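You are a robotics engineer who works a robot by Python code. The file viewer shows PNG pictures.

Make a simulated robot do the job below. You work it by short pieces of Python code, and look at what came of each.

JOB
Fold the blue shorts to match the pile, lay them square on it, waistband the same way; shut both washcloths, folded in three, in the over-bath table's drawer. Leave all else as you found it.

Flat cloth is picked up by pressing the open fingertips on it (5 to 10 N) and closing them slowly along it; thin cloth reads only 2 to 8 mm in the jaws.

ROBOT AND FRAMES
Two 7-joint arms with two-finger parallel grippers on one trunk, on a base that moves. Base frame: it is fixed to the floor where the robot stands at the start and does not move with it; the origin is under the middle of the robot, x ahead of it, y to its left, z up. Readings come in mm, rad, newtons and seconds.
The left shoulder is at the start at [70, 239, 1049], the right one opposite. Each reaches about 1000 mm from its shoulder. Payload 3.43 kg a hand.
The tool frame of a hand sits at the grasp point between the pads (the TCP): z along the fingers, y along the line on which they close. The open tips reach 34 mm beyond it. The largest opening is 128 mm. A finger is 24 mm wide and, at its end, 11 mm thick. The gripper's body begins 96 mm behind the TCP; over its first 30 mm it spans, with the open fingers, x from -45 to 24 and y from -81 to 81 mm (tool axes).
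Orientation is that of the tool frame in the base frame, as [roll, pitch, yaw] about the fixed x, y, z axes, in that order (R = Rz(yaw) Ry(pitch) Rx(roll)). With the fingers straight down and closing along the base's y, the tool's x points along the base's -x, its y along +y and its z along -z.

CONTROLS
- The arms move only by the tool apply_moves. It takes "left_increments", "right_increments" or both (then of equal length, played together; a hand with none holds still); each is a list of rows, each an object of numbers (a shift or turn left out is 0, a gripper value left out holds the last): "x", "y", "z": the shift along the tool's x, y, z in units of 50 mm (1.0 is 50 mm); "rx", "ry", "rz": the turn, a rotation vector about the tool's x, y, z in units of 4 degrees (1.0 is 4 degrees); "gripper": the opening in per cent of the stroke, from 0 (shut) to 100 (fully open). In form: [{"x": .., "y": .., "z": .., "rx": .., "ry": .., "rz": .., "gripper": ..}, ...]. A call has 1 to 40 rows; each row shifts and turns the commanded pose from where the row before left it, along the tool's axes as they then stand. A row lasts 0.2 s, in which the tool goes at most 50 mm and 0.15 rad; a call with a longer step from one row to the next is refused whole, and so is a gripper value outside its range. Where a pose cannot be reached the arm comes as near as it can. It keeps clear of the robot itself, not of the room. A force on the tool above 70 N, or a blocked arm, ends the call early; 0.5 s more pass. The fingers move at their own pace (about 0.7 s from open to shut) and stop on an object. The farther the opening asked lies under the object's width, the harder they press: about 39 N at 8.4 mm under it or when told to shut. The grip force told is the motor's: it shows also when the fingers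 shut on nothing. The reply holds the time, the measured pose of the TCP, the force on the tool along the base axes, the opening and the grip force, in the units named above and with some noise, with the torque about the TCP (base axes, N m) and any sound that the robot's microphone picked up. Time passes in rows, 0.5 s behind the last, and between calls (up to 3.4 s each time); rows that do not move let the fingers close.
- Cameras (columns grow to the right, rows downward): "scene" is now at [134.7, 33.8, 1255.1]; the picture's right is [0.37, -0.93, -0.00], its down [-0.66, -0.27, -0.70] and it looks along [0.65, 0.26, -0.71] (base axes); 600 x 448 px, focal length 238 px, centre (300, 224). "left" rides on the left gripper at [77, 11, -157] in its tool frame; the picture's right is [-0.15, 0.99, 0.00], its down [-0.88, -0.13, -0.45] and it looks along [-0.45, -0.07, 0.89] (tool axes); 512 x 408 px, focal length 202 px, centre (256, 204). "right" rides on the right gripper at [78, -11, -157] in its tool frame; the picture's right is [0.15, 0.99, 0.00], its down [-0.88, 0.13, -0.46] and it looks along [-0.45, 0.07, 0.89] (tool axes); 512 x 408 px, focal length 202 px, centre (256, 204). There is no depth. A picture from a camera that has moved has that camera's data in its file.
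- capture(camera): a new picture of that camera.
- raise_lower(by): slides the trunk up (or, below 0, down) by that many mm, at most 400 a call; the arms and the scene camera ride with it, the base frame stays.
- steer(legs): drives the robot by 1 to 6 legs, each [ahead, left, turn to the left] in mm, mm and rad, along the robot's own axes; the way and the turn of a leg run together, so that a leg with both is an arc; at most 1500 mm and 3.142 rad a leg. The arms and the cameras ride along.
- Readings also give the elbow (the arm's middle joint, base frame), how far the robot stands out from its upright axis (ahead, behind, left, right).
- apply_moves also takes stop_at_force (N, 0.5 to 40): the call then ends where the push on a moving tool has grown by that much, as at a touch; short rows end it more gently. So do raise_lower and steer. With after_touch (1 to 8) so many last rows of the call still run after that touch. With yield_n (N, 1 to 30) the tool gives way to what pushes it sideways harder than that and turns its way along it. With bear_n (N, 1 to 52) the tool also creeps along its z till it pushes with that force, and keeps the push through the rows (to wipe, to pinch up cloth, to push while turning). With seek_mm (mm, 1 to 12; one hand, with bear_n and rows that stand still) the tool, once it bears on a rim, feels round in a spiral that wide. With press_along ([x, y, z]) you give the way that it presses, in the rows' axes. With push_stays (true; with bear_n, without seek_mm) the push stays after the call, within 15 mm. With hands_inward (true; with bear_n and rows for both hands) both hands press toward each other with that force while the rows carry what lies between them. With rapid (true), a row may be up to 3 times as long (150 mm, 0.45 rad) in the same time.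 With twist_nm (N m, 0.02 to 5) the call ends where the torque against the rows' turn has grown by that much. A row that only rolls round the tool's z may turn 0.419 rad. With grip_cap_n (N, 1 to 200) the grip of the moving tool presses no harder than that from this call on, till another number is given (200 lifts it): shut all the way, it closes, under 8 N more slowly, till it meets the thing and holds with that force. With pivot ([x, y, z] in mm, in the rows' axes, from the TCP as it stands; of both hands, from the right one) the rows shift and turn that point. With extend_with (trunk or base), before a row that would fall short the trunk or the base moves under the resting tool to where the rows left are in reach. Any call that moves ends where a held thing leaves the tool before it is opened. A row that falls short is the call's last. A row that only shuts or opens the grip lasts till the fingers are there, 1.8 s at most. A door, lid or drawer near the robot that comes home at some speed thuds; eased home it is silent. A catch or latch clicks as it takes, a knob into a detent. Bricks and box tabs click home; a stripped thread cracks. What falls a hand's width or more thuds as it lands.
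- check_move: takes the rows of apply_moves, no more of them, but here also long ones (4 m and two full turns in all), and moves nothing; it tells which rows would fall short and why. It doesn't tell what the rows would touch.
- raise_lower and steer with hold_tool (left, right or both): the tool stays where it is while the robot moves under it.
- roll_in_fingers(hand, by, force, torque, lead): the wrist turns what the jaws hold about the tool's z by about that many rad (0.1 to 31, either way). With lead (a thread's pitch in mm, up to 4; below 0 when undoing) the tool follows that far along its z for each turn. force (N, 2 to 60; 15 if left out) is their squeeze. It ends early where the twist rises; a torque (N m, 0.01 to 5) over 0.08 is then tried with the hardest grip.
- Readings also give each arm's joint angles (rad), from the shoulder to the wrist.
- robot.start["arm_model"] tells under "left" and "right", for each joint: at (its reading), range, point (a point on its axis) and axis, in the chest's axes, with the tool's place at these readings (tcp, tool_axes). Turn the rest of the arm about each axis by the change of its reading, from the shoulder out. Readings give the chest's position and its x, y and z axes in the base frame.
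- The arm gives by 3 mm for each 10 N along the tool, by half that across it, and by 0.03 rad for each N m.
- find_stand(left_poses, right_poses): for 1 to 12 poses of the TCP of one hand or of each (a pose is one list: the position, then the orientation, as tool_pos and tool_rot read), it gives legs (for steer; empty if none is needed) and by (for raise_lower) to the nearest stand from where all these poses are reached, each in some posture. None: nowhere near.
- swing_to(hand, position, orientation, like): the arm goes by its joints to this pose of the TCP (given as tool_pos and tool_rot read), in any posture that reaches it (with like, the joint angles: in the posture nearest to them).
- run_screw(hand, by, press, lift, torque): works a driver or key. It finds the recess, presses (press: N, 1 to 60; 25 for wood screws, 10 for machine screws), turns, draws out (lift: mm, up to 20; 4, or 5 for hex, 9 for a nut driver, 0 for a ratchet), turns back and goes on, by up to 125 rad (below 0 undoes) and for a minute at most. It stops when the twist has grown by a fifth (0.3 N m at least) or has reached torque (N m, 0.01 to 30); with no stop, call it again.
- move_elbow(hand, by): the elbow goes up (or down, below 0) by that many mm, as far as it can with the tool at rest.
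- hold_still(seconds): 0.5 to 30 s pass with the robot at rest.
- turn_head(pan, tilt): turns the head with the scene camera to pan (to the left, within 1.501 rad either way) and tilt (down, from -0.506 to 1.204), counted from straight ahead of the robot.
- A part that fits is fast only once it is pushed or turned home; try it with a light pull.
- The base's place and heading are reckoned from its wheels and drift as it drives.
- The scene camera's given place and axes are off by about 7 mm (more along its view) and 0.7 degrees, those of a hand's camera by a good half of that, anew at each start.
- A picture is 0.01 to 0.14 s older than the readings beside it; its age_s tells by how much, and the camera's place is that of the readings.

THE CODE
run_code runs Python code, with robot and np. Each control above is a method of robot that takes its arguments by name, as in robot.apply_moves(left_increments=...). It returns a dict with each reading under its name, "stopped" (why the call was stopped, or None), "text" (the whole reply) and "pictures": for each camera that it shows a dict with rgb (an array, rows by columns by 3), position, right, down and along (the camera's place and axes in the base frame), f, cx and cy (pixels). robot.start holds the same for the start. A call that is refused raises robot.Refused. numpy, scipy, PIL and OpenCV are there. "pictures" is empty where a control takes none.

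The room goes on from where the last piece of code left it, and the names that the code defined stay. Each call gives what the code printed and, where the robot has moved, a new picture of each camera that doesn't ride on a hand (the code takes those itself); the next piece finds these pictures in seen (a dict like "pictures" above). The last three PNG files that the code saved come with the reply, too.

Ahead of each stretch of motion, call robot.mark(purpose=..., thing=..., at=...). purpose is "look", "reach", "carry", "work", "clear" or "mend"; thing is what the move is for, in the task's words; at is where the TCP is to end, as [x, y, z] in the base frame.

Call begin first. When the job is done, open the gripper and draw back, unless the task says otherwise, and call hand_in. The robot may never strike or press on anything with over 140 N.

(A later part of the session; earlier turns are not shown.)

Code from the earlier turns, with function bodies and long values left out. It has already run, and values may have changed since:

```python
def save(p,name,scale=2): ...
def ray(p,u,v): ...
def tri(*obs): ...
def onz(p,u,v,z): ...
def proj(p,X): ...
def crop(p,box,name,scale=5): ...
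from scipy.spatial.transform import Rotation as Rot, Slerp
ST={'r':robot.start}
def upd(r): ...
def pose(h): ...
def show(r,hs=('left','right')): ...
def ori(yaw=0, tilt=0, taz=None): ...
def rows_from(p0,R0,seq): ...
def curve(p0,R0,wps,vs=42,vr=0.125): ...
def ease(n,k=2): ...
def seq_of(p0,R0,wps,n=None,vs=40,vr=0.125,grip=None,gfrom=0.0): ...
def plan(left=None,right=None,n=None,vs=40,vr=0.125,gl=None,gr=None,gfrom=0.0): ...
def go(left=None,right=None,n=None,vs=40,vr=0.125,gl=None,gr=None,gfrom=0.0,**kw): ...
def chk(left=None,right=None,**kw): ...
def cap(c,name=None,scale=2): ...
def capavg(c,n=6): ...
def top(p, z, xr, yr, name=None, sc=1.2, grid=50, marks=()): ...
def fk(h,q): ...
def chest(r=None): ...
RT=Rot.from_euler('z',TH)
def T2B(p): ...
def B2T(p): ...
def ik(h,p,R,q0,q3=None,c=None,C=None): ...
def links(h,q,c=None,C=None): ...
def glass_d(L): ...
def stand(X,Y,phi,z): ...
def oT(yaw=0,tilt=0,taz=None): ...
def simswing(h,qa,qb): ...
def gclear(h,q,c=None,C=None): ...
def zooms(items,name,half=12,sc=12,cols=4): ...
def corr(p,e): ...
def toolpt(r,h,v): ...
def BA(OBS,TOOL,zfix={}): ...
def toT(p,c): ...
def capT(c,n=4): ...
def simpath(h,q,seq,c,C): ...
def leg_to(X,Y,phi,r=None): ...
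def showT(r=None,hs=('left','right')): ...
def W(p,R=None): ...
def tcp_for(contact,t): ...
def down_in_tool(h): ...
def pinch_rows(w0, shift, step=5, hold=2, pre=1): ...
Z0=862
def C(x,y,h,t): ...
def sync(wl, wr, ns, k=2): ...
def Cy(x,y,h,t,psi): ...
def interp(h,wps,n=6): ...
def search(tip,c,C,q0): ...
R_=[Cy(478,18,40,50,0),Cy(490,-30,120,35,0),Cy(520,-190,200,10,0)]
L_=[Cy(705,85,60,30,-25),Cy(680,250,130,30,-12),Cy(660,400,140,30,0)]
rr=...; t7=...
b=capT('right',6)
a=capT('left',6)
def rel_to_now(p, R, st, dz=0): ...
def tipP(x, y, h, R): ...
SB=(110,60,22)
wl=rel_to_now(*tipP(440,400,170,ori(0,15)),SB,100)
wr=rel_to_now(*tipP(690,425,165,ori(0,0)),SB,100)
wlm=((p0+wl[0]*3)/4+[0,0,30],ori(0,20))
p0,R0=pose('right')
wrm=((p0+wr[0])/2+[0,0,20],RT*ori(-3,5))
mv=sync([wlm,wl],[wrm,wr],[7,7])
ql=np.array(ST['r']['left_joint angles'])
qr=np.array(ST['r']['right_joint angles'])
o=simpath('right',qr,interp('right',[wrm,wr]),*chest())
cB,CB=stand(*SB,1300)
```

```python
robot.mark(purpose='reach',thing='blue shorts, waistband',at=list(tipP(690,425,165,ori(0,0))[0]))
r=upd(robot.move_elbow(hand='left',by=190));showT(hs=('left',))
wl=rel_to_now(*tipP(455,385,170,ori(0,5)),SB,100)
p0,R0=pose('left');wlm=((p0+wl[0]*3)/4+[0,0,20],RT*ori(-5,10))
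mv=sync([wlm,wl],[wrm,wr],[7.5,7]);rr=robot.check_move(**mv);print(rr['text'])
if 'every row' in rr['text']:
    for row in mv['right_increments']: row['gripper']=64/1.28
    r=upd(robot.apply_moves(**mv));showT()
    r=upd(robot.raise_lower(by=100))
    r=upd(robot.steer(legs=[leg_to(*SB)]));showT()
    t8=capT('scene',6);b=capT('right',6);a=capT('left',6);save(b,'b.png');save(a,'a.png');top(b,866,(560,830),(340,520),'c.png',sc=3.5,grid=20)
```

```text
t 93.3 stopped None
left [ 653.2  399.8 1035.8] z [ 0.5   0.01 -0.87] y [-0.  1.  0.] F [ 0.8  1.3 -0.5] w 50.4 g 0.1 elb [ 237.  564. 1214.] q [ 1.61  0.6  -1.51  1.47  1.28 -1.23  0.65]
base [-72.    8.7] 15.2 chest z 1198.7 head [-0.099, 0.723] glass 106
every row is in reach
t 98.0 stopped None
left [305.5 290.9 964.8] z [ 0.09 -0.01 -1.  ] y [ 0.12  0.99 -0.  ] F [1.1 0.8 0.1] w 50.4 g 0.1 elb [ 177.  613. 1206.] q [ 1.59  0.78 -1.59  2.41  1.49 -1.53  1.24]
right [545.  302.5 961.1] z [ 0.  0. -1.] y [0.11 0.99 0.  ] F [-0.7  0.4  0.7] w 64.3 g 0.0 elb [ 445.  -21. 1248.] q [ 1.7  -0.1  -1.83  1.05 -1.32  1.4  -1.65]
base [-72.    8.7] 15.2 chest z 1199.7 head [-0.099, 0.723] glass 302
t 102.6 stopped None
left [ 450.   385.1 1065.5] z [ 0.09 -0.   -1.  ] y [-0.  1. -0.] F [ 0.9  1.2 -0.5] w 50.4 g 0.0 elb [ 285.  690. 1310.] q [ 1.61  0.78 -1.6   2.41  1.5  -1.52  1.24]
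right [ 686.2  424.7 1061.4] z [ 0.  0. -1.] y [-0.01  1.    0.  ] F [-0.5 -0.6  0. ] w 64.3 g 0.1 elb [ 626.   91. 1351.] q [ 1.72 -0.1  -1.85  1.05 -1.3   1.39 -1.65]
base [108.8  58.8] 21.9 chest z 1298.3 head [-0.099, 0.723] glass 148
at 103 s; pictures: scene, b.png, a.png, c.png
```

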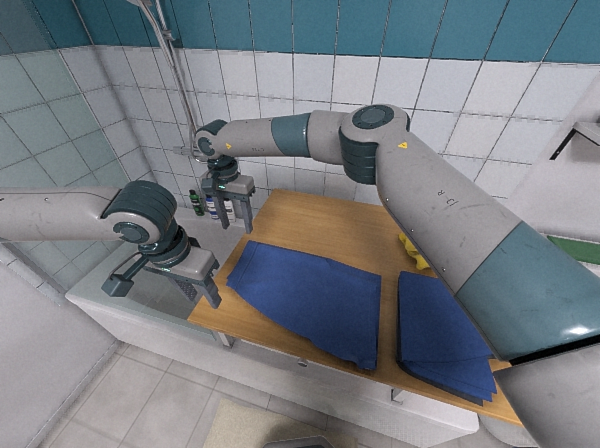

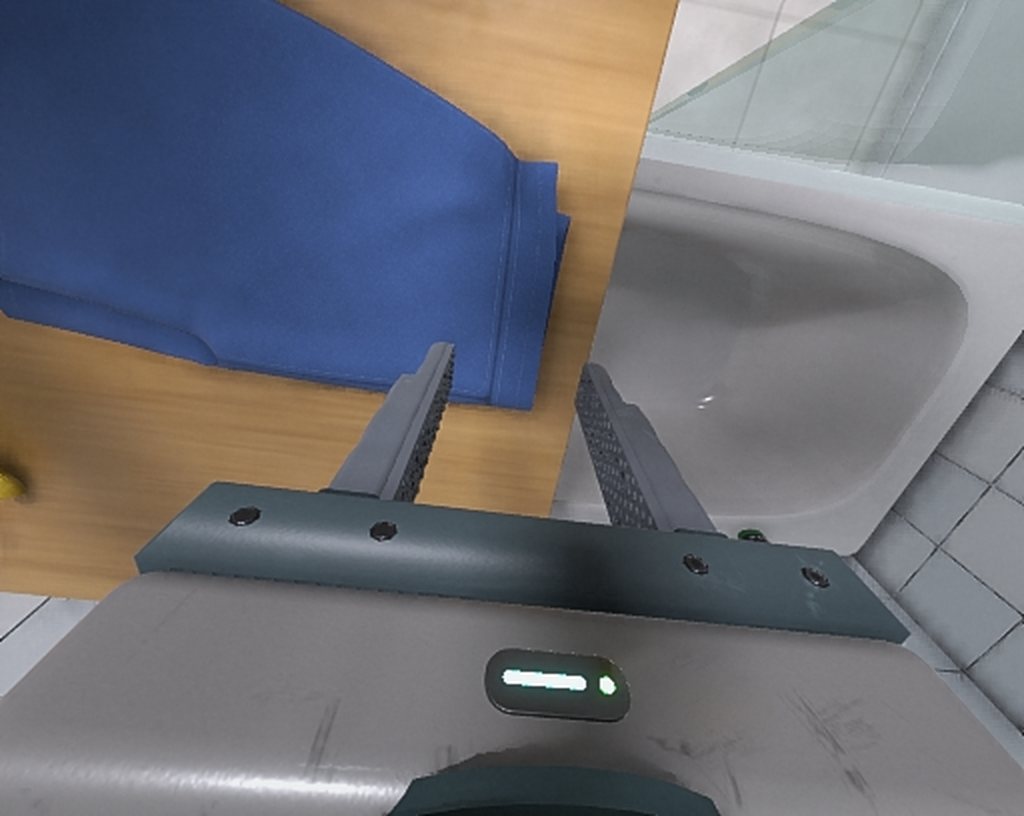

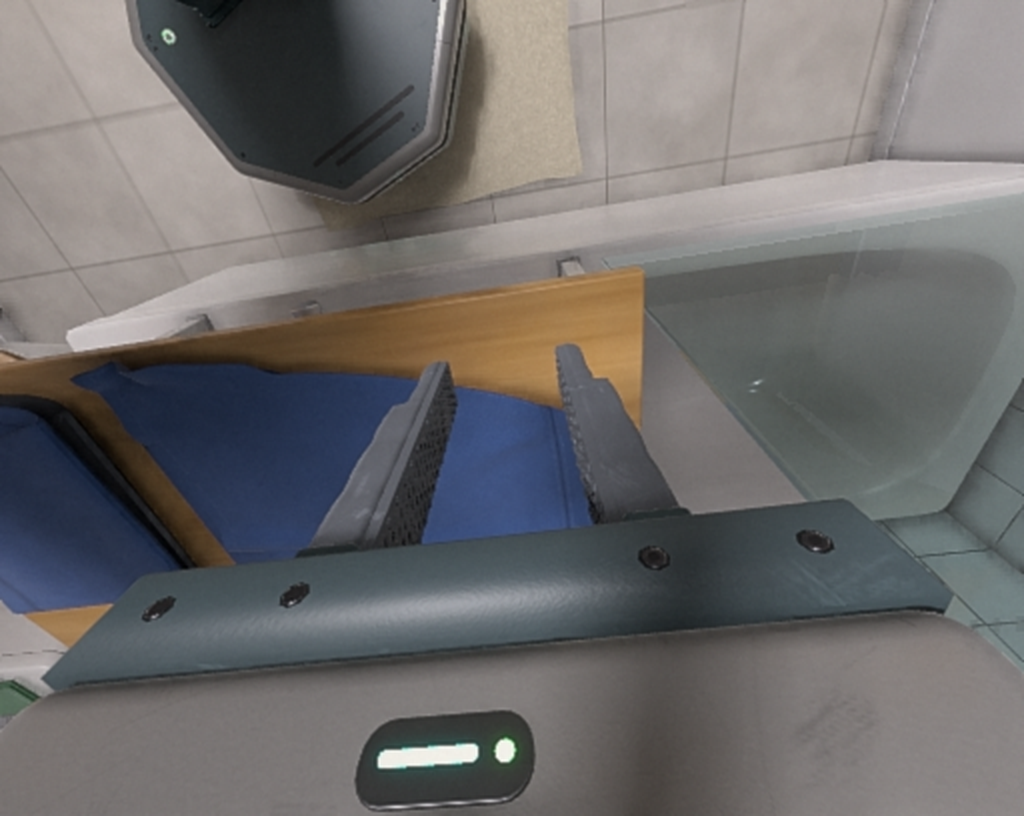

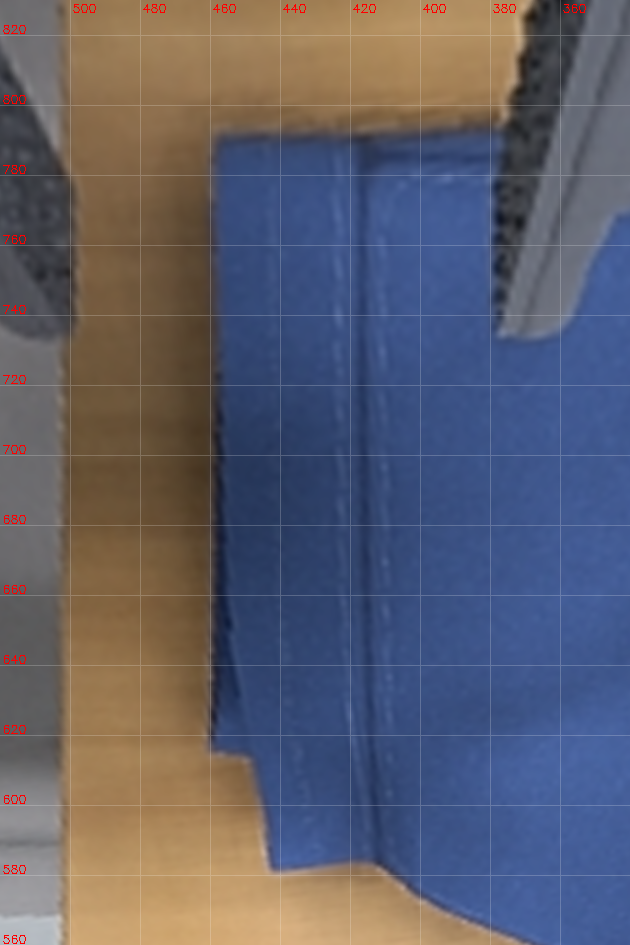

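```python
showT()
Rg=ori(0,4,-90)
robot.mark(purpose='reach',thing='blue shorts, waistband',at=list(tipP(678,437,2,Rg)[0]))
R_=[tipP(679,437,50,Rg),tipP(678,437,14,Rg)]
rr=chk(right=R_)
if 'every row' in rr['text']:
    r=go(right=R_,gr=56/1.28,vs=32)
    r=upd(robot.apply_moves(right_increments=[{}]*6,bear_n=8,press_along=down_in_tool('right'),push_stays=True));showT(hs=('right',))
    b=capT('right');save(b,'b.png')
```

```text
t 102.6 stopped None
left [ 450.   385.1 1065.5] z [ 0.09 -0.   -1.  ] y [-0.  1. -0.] F [ 0.9  1.2 -0.5] w 50.4 g 0.0 elb [ 285.  690. 1310.] q [ 1.61  0.78 -1.6   2.41  1.5  -1.52  1.24]
right [ 686.2  424.7 1061.4] z [ 0.  0. -1.] y [-0.01  1.    0.  ] F [-0.5 -0.6  0. ] w 64.3 g 0.1 elb [ 626.   91. 1351.] q [ 1.72 -0.1  -1.85  1.05 -1.3   1.39 -1.65]
base [108.8  58.8] 21.9 chest z 1298.3 head [-0.099, 0.723] glass 148
every row is in reach
t 105.9 stopped None
right [678.4 440.  897.2] z [-0.   -0.07 -1.  ] y [ 0.    1.   -0.07] F [0.6 0.6 6.4] w 56.2 g 0.5 elb [ 585.  144. 1238.] q [ 1.45 -0.26 -1.96  0.75 -1.4   1.31 -1.75]
base [108.8  58.8] 21.9 chest z 1298.4 head [-0.099, 0.723] glass 148
at 106 s; pictures: scene, b.png
```

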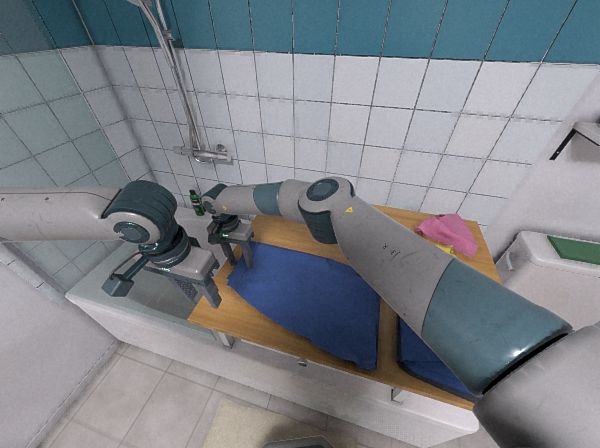

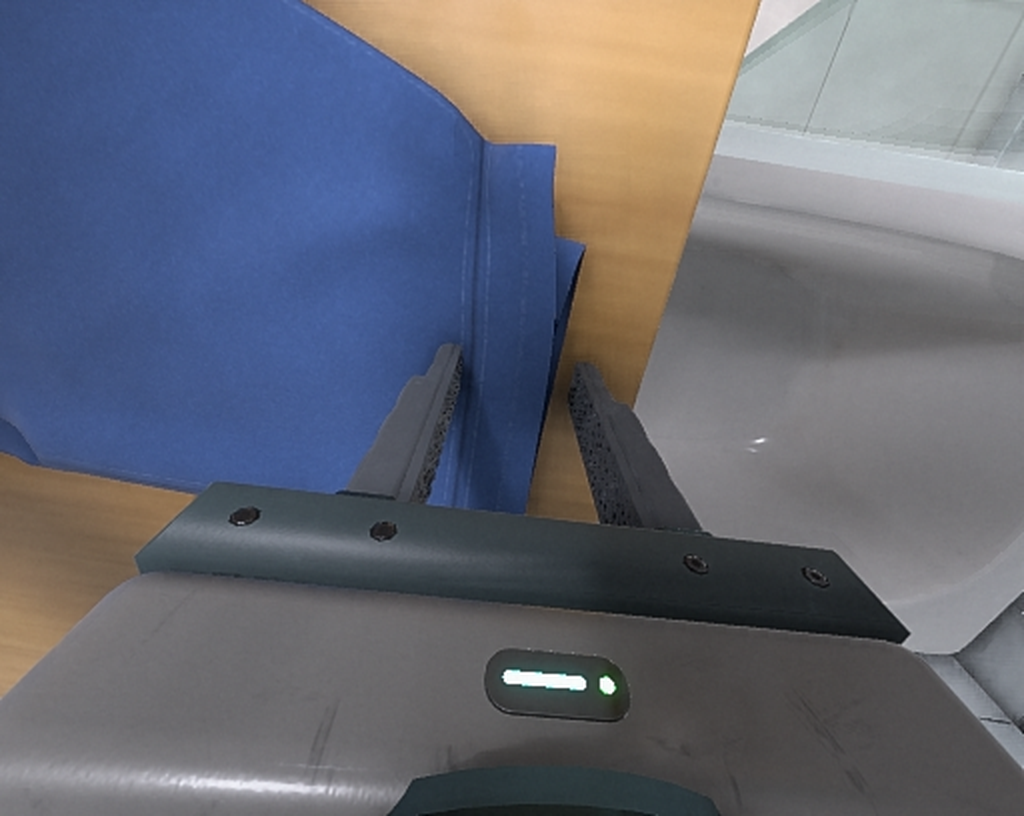

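```python
import time
robot.mark(purpose='work',thing='blue shorts, pinch the waistband',at=list(tipP(678,415,2,Rg)[0]))
r=upd(robot.apply_moves(right_increments=pinch_rows(56,-23),bear_n=8,press_along=down_in_tool('right')));showT(hs=('right',))
b=capT('right');save(b,'b.png');t8=capT('scene');crop(t8,(200,200,320,320),'c.png',8)
```

```text
t 108.8 stopped None
right [678.  418.5 900.2] z [ 0.   -0.06 -1.  ] y [-0.    1.   -0.06] F [-0.4  2.4  8.9] w 7.0 g 18.3 elb [ 608.  117. 1249.] q [ 1.48 -0.18 -1.96  0.91 -1.42  1.28 -1.68]
base [108.8  58.8] 21.9 chest z 1298.3 head [-0.099, 0.723] glass 147
at 109 s; pictures: scene, b.png, c.png
```

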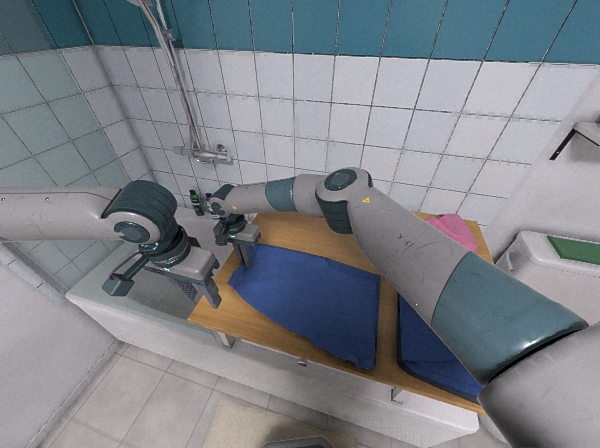

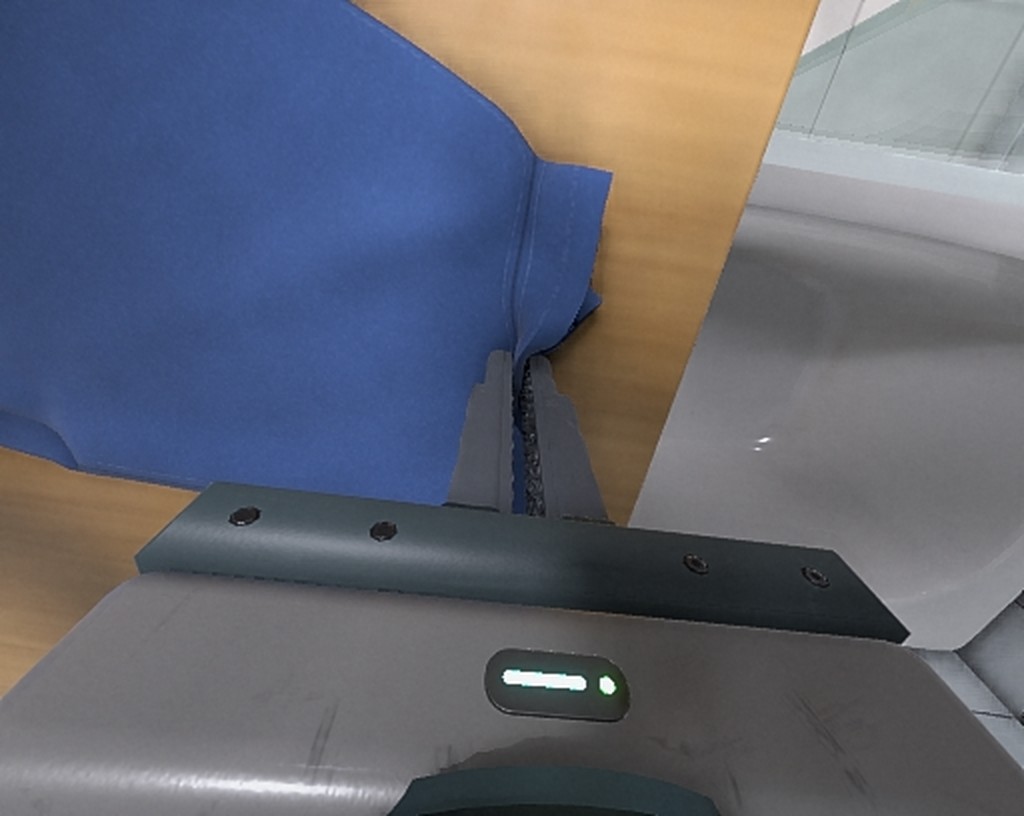

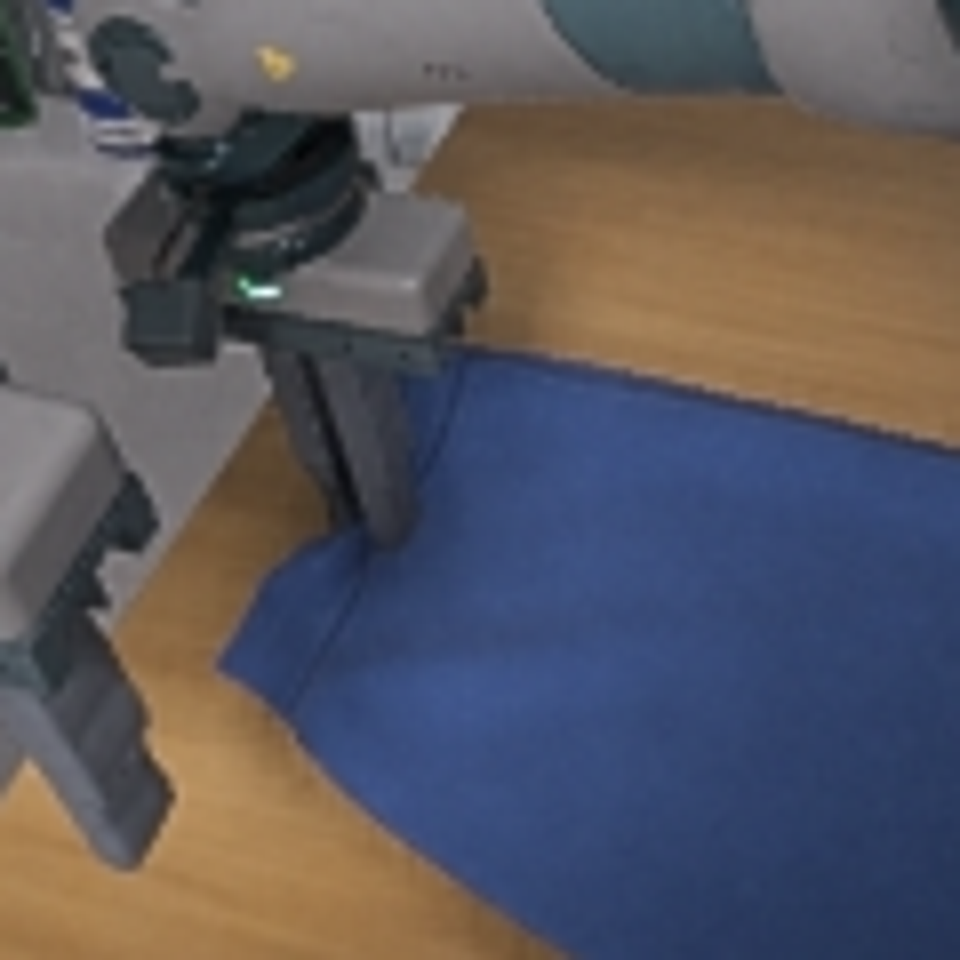

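```python
robot.mark(purpose='work',thing='blue shorts, fold the waistband over to the hems',at=list(tipP(678,215,195,ori(0,45,90))[0]))
R_=[tipP(678,405,55,ori(0,3,90)),tipP(678,335,150,ori(0,22,90)),tipP(678,215,195,ori(0,45,90))]
rr=chk(right=R_,vs=28)
if 'every row' in rr['text']:
    r=go(right=R_,vs=28);showT(hs=('right',))
    b=capT('right');save(b,'b.png');t8=capT('scene');crop(t8,(190,170,430,390),'c.png',5);a=capT('left');save(a,'a.png')
```

```text
every row is in reach
t 112.2 stopped None
right [ 678.7  188.8 1079.5] z [ 0.    0.7  -0.71] y [0.01 0.71 0.7 ] F [ 0.4 -0.1  0.3] w 4.8 g 38.6 elb [ 655. -312. 1305.] q [ 1.61  0.88 -1.77  2.11 -1.7   0.64 -1.49]
base [108.8  58.8] 21.9 chest z 1298.3 head [-0.099, 0.723] glass 147
at 114 s; pictures: scene, b.png, c.png, a.png
```

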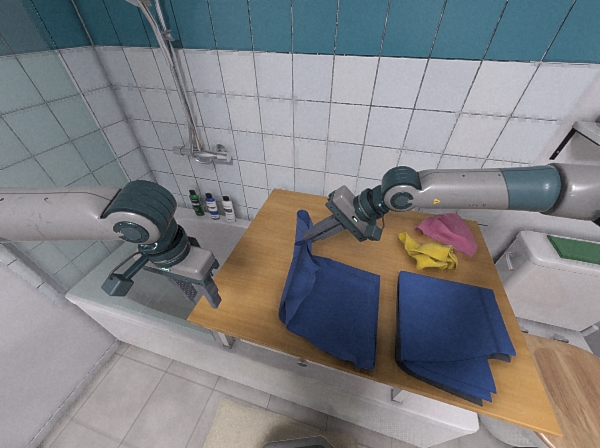

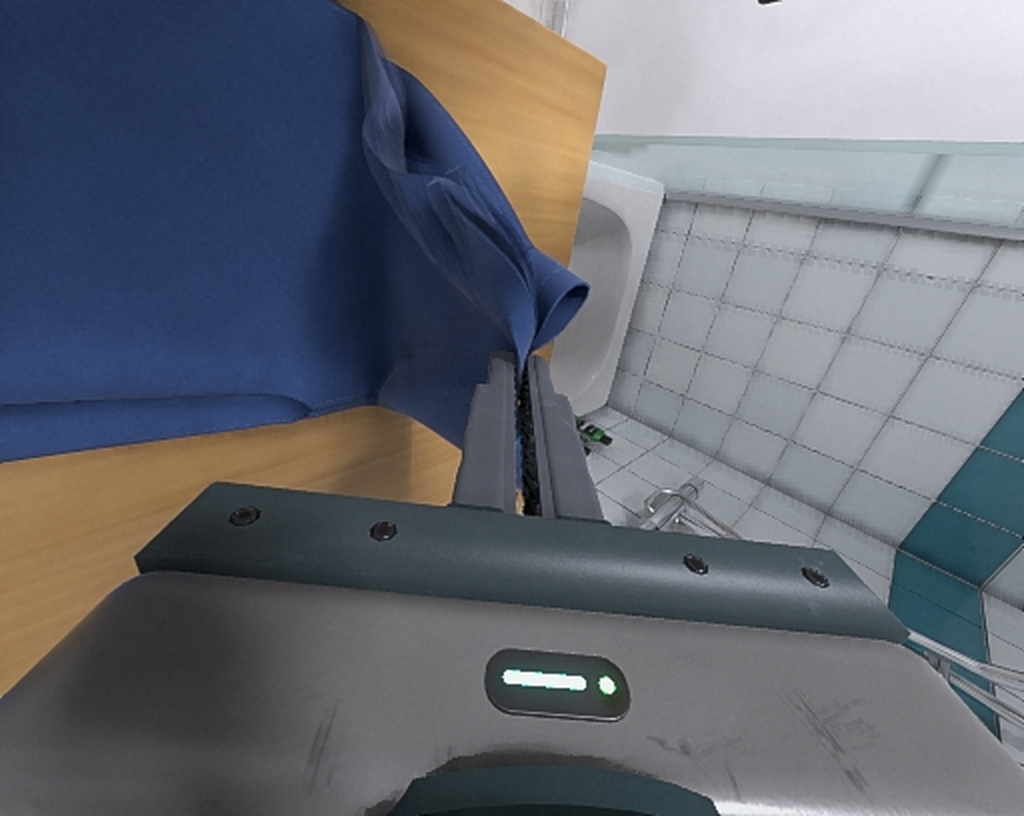

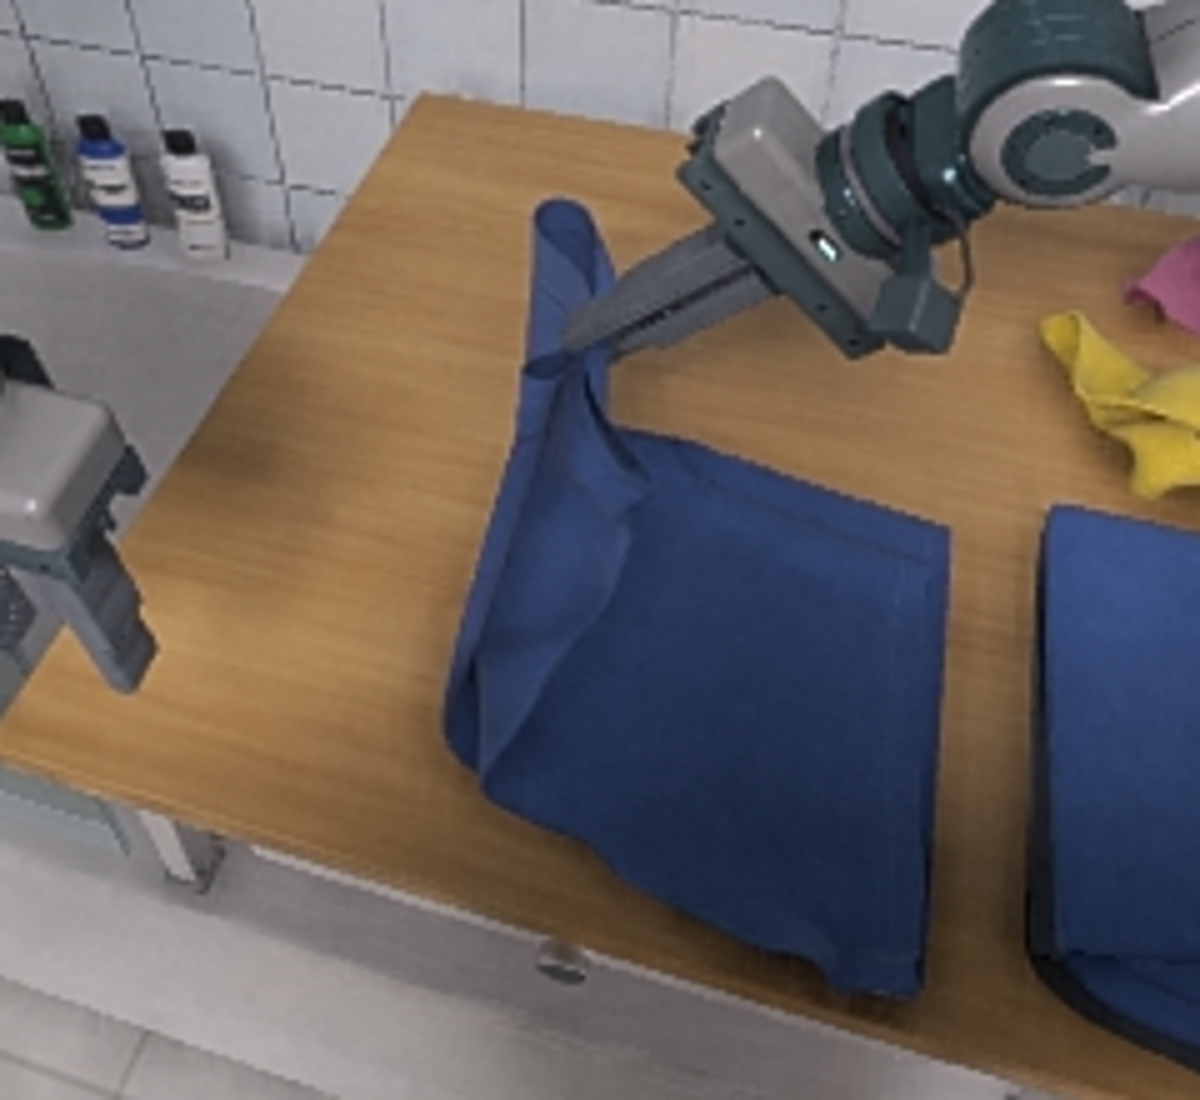

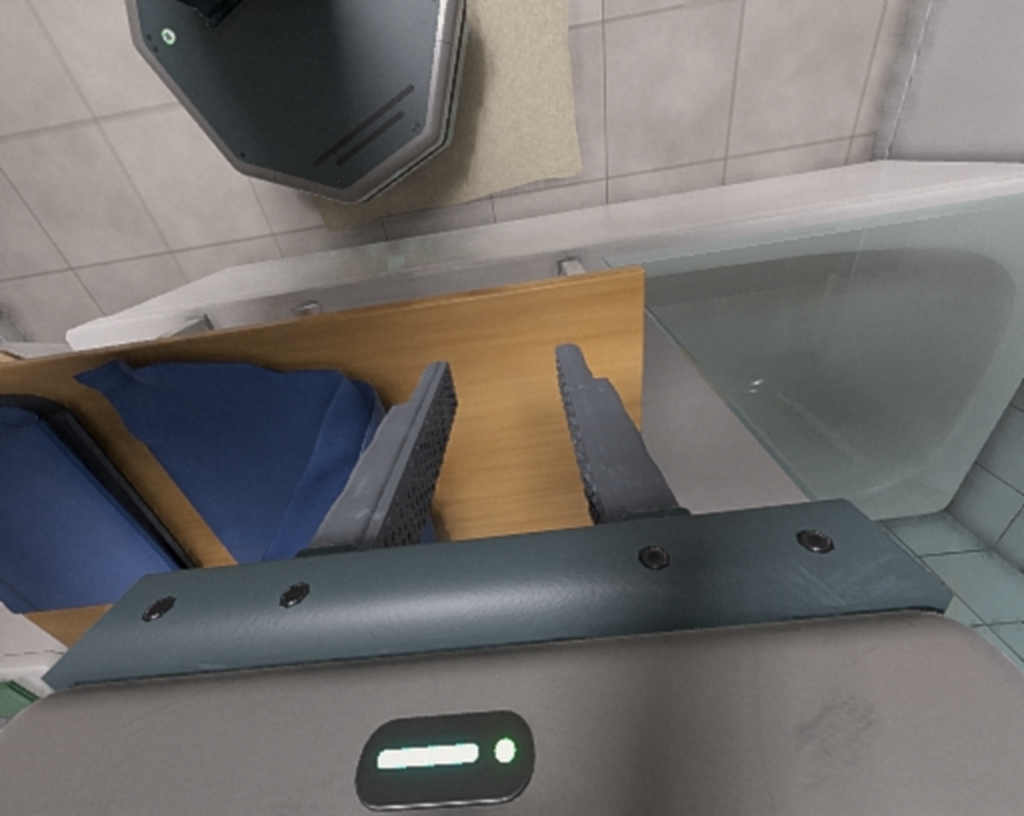

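```python
b=capT('right',6);t8=capT('scene',8)
crop(b,(150,0,320,220),'b.png',5);crop(t8,(265,200,345,340),'c.png',8)
print('inner corner',tri((t8,319.5,267),(b,215,91)),'band end',tri((t8,315,272),(b,205,97)))
print('outer corner',tri((t8,295,244.5),(b,293,142)))
print('foot inner',onz(t8,287,327,866),'foot outer',onz(t8,280,320,868),'far foot',onz(b,190,203,866))
```

```text
inner corner (array([ 600.9,  160.1, 1049.8]), [0.4, 0.4]) band end (array([ 606.1,  171.3, 1019.3]), [0.5, 0.5])
outer corner (array([ 632.6,  231.4, 1074.2]), [0.5, 0.5])
foot inner [517.6 221.8 866. ] foot outer [530.  246.5 868. ] far foot [794.6 239.7 866. ]
at 114 s; pictures: b.png, c.png
```

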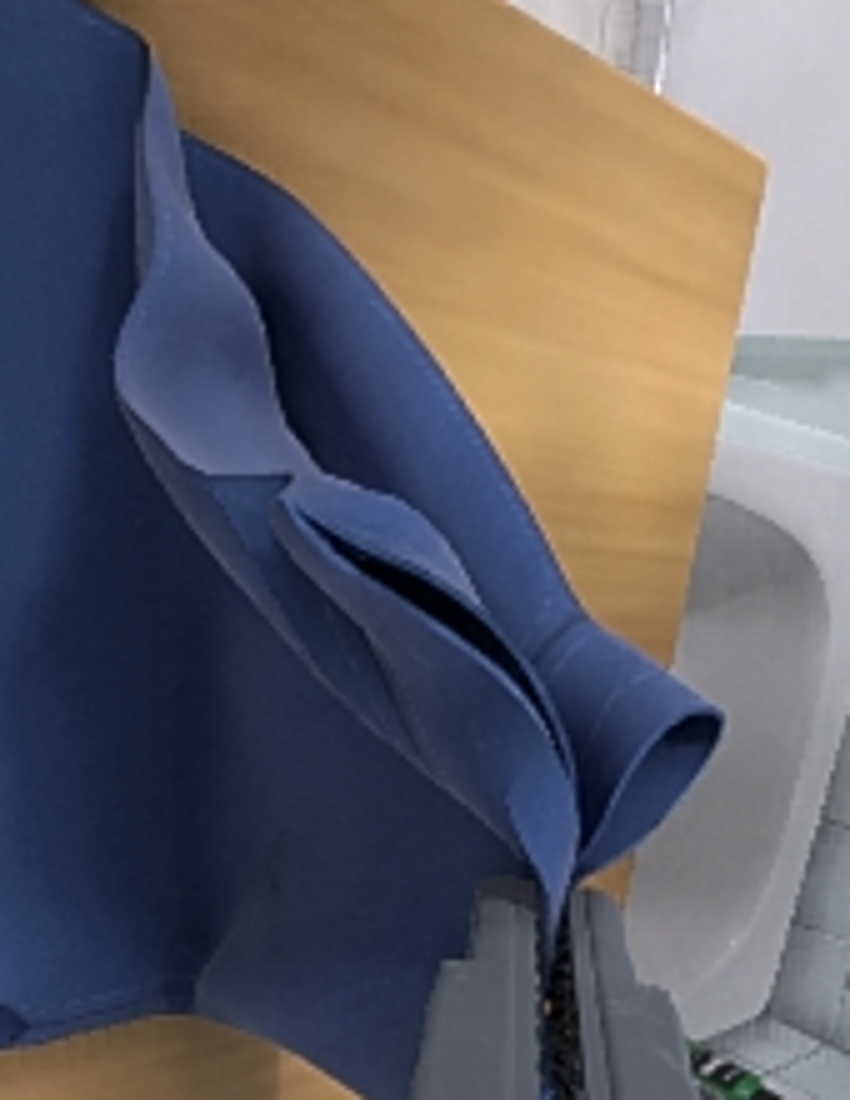

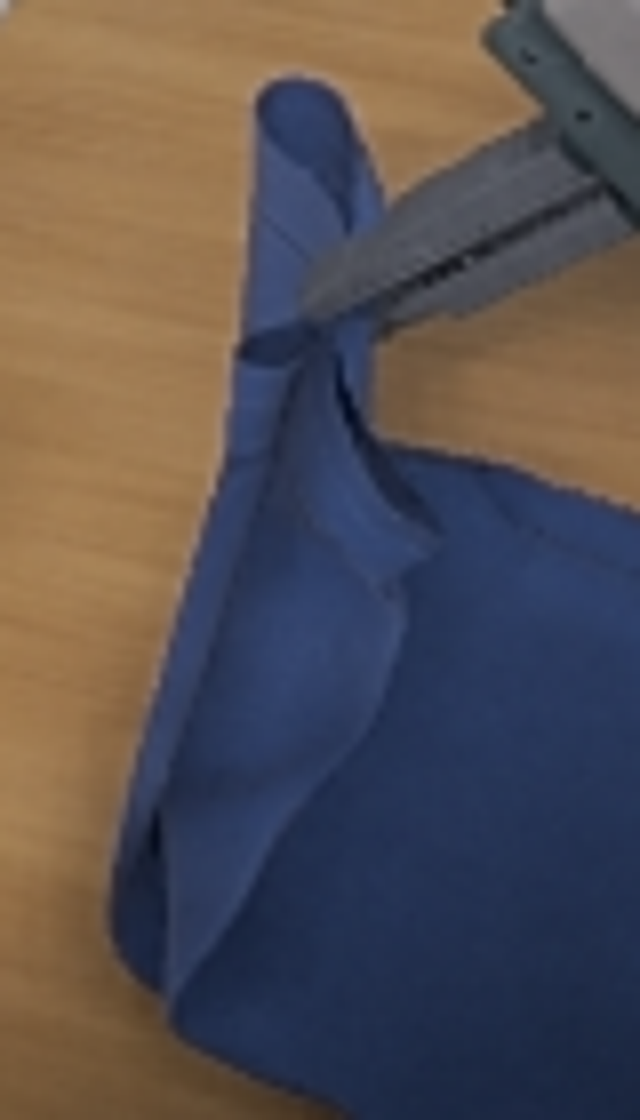

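```python
robot.mark(purpose='work',thing='blue shorts, fold the waistband over to the hems',at=list(tipP(676,40,52,ori(0,55,90))[0]))
R_=[tipP(668,120,170,ori(0,53,90)),tipP(664,58,110,ori(0,55,90)),tipP(676,40,52,ori(0,55,90))]
rr=chk(right=R_,vs=24)
if 'every row' in rr['text']:
    r=go(right=R_,vs=24);showT(hs=('right',))
    b=capT('right');save(b,'b.png');t8=capT('scene',6);crop(t8,(240,200,440,390),'c.png',5);top(t8,872,(430,900),(-150,350),'a.png',sc=2)
```

```text
every row is in reach
t 116.9 stopped None
right [676.6  11.3 932.3] z [-0.    0.82 -0.57] y [0.   0.57 0.82] F [ 0.5 -0.5  1.7] w 4.8 g 38.8 elb [ 544. -453. 1225.] q [ 1.13  1.27 -1.71  2.01 -0.99  0.35 -2.72]
base [108.8  58.8] 21.9 chest z 1297.3 head [-0.099, 0.723] glass 148
at 117 s; pictures: scene, b.png, c.png, a.png
```

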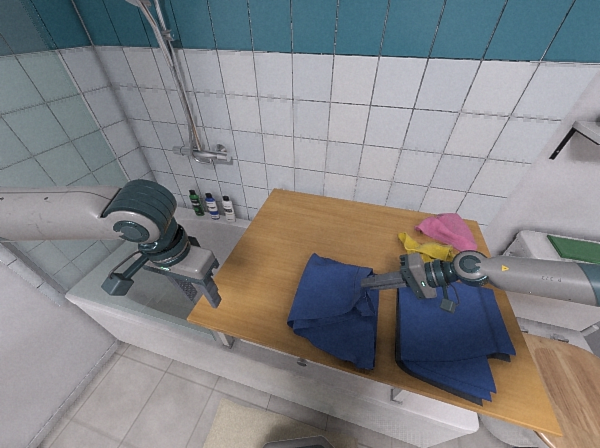

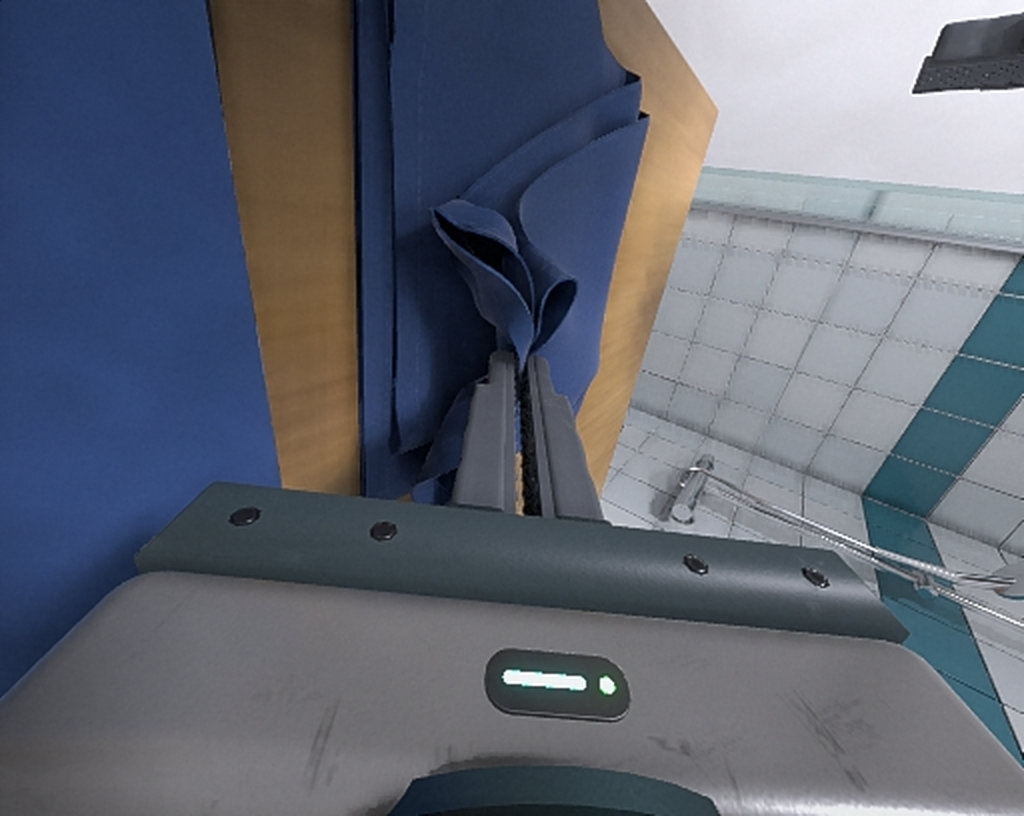

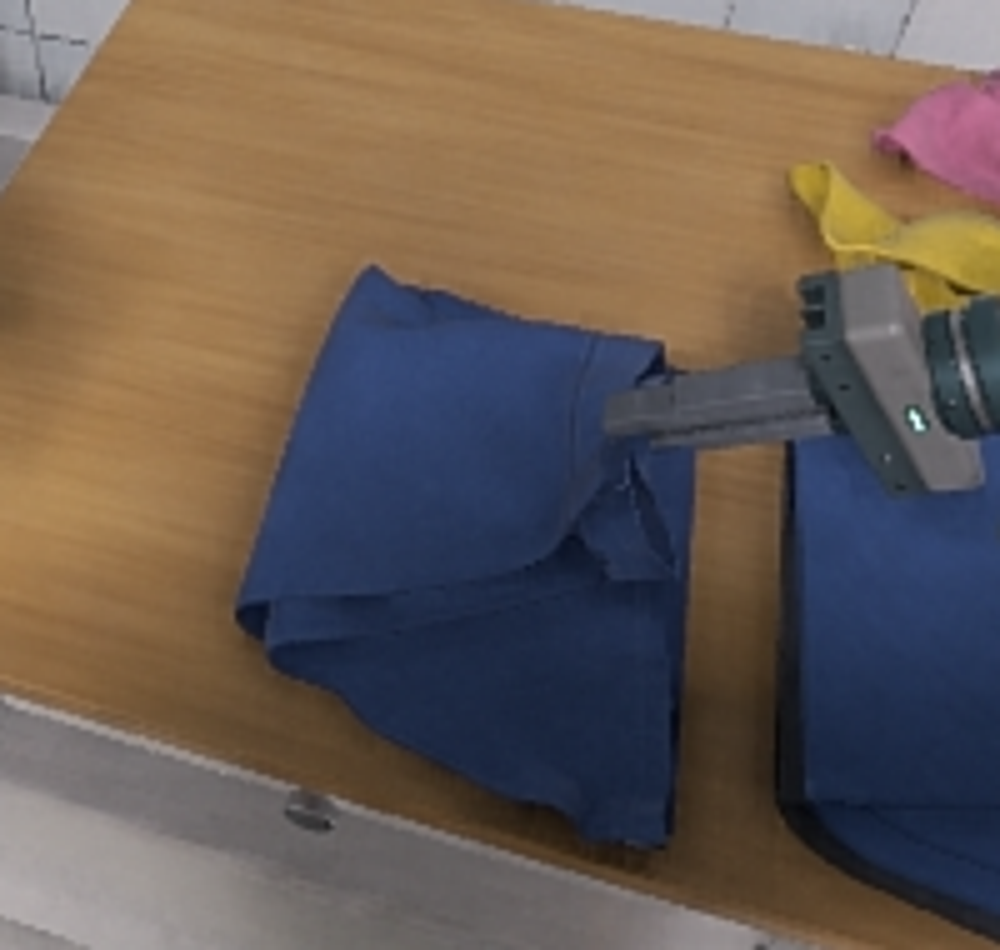

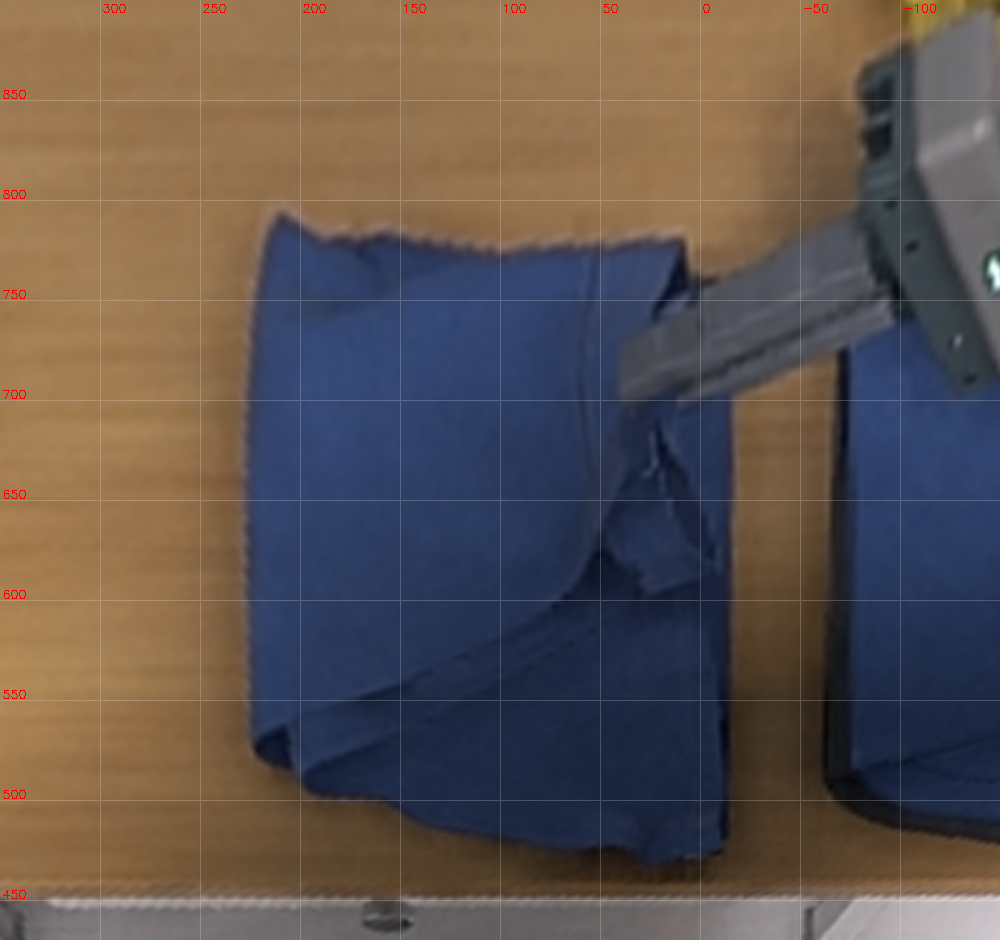

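```python
R_=[tipP(678,0,54,ori(0,55,90)),tipP(680,-30,46,ori(0,55,90))]
robot.mark(purpose='work',thing='blue shorts, match the length of the pile',at=list(R_[-1][0]))
rr=chk(right=R_,vs=15)
if 'every row' in rr['text']:
    r=go(right=R_,vs=15);showT(hs=('right',))
    b=capT('right');save(b,'b.png');t8=capT('scene',6);crop(t8,(240,200,440,390),'c.png',5);top(t8,872,(430,900),(-150,350),'a.png',sc=2)
```

```text
every row is in reach
t 119.7 stopped None
right [679.8 -55.9 928.3] z [-0.    0.82 -0.57] y [-0.    0.57  0.82] F [ 0.7 -0.2  1.6] w 4.8 g 38.9 elb [ 499. -488. 1228.] q [ 0.86  1.38 -1.44  1.96 -0.78  0.48 -3.01]
base [108.8  58.8] 21.9 chest z 1297.3 head [-0.099, 0.723] glass 148
at 120 s; pictures: scene, b.png, c.png, a.png
```

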